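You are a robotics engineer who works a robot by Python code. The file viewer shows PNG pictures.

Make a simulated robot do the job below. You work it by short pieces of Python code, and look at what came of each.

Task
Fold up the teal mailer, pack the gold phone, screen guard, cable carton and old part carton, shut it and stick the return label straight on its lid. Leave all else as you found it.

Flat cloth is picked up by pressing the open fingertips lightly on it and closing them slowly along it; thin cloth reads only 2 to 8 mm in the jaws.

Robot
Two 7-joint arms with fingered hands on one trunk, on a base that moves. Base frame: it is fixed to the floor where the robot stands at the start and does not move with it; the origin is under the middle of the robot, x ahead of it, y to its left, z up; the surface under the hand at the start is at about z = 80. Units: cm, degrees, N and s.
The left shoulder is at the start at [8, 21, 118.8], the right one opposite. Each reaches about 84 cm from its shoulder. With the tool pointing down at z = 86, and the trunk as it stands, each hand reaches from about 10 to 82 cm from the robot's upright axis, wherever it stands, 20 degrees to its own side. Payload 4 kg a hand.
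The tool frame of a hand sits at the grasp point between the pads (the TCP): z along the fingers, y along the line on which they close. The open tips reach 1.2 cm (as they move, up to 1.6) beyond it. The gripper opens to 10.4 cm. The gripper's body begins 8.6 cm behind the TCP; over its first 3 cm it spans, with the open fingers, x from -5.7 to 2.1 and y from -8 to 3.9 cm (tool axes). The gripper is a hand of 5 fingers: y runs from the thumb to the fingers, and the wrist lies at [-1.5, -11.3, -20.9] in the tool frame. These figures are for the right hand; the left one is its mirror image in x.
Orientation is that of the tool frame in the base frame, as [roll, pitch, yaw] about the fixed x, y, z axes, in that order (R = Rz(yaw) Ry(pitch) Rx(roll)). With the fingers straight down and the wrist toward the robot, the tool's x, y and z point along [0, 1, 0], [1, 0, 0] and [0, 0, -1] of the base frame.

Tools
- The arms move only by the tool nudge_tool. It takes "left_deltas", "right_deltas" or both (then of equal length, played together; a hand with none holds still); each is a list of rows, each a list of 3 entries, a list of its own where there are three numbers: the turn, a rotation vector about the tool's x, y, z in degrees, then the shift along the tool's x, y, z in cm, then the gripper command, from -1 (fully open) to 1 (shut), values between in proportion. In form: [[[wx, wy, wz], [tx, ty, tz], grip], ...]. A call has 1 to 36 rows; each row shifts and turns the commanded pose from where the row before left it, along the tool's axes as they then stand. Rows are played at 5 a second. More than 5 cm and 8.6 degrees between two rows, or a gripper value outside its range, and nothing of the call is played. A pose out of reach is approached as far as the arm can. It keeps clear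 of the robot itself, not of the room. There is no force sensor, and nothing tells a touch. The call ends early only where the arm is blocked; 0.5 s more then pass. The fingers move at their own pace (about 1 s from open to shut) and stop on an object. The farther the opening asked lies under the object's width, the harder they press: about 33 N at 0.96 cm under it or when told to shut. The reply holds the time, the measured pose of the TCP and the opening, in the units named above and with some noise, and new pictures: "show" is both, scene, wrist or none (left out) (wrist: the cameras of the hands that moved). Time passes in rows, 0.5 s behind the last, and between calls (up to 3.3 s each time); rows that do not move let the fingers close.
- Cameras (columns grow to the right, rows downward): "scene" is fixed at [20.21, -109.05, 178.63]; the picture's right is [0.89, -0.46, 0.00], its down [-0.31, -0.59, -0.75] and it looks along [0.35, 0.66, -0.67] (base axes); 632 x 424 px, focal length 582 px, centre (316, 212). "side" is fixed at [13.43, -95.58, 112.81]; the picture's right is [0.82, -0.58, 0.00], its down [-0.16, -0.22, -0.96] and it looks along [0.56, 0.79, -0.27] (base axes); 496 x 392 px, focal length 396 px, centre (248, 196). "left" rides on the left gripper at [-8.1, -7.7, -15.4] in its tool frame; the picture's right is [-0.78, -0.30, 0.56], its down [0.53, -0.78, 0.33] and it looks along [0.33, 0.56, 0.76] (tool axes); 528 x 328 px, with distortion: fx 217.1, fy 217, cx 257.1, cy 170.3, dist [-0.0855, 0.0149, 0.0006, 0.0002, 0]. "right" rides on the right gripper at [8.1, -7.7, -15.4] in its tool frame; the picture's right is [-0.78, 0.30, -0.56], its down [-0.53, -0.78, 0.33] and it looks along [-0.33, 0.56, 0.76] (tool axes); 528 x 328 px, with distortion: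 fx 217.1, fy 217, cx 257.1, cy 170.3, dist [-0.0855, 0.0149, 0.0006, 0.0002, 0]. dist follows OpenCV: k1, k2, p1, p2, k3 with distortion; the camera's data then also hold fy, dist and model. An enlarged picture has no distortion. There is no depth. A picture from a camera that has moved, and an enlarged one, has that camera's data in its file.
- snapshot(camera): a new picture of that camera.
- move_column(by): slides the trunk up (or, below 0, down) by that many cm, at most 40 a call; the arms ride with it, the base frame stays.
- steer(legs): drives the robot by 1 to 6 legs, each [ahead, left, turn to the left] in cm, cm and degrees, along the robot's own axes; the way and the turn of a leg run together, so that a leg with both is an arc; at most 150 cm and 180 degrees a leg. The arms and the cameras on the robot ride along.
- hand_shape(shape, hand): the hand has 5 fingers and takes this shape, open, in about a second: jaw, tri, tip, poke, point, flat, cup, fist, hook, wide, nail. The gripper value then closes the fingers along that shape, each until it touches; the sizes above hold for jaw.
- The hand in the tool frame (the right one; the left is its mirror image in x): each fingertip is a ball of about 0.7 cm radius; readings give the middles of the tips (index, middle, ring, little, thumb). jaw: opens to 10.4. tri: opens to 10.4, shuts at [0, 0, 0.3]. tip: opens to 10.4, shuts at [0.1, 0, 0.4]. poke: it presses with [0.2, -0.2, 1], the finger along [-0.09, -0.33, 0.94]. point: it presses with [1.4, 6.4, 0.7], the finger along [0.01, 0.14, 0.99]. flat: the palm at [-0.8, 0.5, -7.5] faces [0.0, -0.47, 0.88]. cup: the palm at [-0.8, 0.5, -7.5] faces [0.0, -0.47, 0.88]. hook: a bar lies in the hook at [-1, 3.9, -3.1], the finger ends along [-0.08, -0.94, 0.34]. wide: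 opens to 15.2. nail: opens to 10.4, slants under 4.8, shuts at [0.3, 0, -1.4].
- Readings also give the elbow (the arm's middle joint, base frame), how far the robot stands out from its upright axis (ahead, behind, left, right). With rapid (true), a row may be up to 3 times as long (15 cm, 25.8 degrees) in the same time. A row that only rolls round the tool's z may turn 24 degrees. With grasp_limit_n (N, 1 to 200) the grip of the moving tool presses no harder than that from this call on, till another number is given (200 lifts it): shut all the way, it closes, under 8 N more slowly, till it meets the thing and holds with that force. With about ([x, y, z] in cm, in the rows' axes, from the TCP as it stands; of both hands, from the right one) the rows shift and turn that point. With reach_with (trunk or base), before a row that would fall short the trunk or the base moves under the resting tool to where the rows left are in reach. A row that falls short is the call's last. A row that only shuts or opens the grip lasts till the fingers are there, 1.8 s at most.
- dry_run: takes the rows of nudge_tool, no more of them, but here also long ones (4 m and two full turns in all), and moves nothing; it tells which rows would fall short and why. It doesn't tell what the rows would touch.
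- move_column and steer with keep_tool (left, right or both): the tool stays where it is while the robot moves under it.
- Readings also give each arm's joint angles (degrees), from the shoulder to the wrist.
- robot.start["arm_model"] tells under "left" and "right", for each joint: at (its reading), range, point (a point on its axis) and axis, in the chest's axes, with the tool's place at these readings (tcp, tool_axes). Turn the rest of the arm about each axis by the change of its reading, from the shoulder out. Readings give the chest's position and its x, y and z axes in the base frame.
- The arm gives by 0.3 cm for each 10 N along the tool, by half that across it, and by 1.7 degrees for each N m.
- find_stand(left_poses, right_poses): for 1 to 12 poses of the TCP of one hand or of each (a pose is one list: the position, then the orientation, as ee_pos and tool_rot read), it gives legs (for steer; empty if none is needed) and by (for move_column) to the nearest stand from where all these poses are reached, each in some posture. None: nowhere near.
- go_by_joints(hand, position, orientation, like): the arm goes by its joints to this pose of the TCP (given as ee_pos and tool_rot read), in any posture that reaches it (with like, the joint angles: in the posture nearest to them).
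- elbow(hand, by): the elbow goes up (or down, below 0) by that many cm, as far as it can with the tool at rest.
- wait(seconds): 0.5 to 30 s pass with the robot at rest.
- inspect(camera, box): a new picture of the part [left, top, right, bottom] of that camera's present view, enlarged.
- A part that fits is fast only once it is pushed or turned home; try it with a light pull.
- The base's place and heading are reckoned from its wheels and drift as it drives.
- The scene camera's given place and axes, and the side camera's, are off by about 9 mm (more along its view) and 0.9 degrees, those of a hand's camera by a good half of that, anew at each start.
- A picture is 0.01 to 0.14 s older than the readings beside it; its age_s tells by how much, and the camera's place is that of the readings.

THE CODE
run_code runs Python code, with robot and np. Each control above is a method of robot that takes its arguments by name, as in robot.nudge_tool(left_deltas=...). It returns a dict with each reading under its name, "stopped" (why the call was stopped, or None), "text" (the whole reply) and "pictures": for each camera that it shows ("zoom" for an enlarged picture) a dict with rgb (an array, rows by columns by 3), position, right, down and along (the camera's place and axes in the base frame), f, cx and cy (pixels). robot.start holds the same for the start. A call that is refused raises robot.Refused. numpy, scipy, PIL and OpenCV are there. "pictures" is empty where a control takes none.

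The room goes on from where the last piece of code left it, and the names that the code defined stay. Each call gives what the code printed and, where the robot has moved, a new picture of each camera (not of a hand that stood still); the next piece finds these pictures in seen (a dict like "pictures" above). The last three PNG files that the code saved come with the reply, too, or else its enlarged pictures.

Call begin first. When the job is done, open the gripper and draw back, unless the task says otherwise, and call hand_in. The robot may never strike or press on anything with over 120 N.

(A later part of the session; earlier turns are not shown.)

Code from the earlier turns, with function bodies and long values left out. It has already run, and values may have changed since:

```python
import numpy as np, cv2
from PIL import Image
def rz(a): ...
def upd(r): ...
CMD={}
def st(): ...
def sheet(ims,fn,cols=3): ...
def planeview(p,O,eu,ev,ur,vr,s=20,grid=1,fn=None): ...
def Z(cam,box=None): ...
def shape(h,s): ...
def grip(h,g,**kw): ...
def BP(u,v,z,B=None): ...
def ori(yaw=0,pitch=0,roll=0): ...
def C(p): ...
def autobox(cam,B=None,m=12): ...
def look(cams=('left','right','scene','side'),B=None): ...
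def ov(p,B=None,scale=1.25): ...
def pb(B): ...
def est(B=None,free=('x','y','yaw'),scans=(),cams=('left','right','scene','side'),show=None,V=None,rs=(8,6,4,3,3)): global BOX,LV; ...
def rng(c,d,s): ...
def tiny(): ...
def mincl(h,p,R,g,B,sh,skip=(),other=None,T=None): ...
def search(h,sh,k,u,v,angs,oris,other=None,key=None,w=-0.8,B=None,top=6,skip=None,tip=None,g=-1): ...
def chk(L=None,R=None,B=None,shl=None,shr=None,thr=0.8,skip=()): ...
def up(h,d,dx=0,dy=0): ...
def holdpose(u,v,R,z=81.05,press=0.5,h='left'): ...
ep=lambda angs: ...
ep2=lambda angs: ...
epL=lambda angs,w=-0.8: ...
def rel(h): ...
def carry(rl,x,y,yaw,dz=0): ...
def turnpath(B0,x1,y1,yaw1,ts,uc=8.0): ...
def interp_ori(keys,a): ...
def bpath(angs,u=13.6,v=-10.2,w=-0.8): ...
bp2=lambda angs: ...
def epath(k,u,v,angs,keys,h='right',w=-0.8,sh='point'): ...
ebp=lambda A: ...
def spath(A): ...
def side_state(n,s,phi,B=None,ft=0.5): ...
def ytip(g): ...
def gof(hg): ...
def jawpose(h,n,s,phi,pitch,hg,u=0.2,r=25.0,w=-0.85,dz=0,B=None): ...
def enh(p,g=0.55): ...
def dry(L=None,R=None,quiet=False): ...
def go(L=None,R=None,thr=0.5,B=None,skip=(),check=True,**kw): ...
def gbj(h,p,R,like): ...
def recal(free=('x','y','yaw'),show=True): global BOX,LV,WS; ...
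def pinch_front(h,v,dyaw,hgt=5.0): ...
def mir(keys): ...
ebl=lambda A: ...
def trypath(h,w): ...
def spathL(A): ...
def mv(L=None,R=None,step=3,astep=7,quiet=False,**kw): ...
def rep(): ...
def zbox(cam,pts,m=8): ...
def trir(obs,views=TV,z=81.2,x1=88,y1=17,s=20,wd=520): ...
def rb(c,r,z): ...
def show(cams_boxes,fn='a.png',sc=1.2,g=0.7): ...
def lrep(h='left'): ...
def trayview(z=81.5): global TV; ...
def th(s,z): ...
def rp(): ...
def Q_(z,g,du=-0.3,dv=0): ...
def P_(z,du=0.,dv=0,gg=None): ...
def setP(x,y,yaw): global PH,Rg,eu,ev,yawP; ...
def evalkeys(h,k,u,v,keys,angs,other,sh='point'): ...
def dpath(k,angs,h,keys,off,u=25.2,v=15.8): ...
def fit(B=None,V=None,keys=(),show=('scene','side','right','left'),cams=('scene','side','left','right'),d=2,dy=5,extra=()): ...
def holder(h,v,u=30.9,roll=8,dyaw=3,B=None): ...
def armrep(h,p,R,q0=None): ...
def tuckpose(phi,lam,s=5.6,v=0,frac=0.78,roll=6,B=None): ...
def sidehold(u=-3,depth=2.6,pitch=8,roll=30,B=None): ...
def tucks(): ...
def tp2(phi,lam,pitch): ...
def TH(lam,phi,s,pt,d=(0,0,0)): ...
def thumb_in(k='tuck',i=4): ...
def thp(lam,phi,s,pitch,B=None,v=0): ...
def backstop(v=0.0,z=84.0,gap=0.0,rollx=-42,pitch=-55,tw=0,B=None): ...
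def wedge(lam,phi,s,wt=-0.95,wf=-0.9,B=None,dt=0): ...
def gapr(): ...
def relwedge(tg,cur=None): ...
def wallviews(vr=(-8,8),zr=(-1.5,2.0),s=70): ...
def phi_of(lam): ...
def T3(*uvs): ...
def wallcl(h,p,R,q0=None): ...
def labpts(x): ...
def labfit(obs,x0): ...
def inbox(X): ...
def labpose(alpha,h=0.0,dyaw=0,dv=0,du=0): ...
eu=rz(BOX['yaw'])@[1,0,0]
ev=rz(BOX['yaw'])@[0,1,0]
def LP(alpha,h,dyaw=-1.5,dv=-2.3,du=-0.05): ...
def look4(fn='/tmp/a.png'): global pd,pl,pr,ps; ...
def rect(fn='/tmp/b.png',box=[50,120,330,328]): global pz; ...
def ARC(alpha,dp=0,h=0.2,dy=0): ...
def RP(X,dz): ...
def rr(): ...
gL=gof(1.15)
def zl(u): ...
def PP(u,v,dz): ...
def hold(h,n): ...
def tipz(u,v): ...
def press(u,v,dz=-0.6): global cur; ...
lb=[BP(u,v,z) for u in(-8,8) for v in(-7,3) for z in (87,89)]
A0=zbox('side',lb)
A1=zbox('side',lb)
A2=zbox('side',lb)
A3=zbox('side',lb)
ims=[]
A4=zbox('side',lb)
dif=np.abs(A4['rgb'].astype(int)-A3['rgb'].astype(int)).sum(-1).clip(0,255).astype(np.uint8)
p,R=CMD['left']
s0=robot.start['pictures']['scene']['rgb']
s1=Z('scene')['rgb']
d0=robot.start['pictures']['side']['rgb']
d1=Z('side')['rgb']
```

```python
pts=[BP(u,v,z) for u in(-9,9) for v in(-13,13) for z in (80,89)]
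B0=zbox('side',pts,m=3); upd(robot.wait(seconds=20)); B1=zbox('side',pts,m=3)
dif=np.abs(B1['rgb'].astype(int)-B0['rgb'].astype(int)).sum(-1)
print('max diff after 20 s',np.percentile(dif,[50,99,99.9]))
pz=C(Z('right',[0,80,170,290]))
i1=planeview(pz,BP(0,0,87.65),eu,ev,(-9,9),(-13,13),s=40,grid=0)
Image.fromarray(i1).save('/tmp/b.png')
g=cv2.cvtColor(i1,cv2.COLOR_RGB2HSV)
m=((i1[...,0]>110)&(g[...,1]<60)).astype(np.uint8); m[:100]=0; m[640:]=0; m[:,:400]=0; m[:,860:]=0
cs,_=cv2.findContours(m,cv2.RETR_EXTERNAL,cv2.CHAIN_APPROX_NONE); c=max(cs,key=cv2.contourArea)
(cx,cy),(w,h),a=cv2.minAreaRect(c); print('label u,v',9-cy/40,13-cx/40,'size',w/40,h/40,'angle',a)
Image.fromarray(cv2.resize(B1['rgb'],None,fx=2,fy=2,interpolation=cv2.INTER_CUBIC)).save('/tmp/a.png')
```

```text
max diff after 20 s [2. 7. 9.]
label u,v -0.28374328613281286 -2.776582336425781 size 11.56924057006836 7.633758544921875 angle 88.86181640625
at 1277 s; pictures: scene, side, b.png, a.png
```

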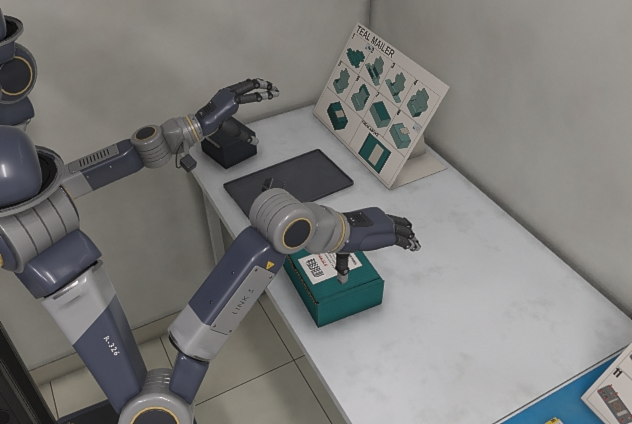

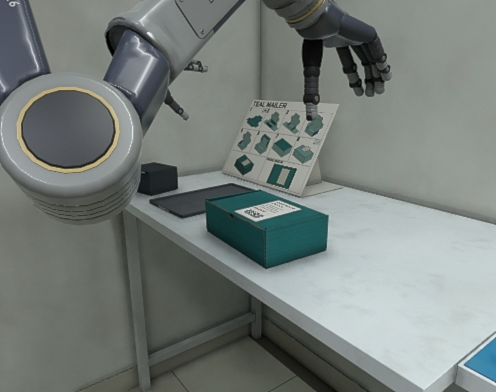

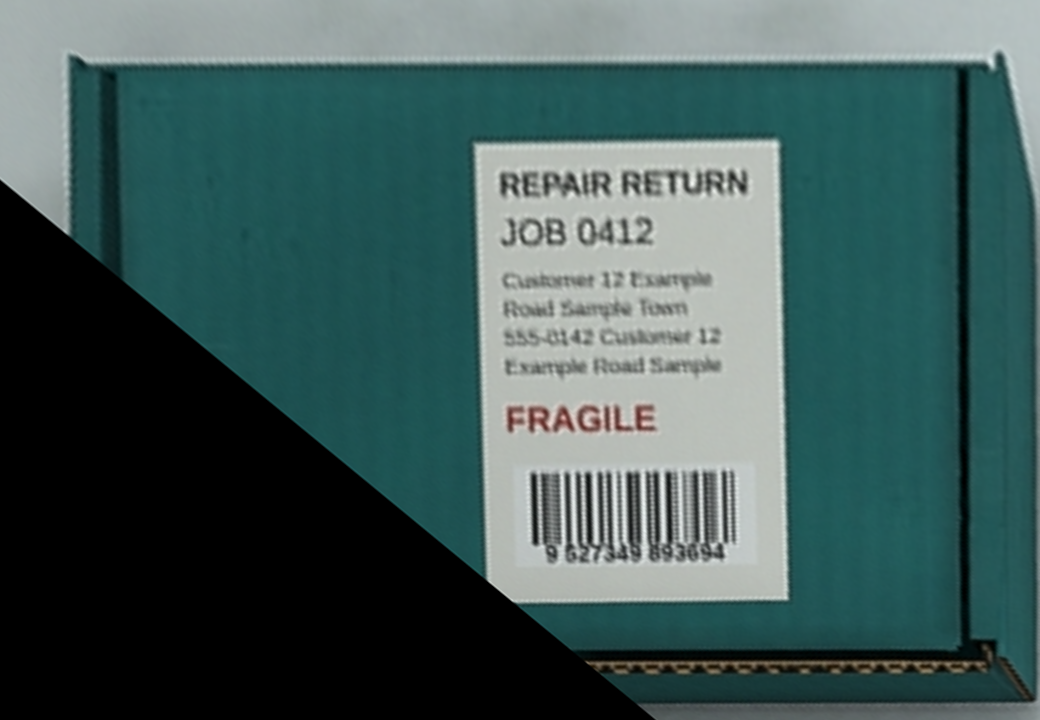

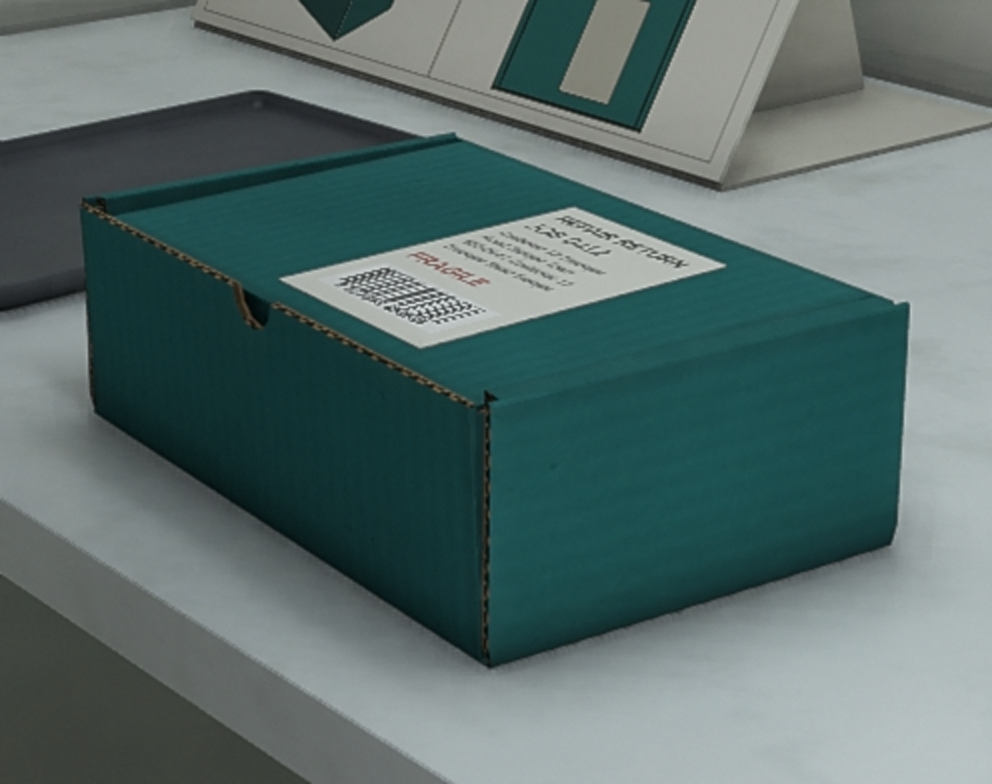

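Request:
hand_in()

```text
Handed in.
```

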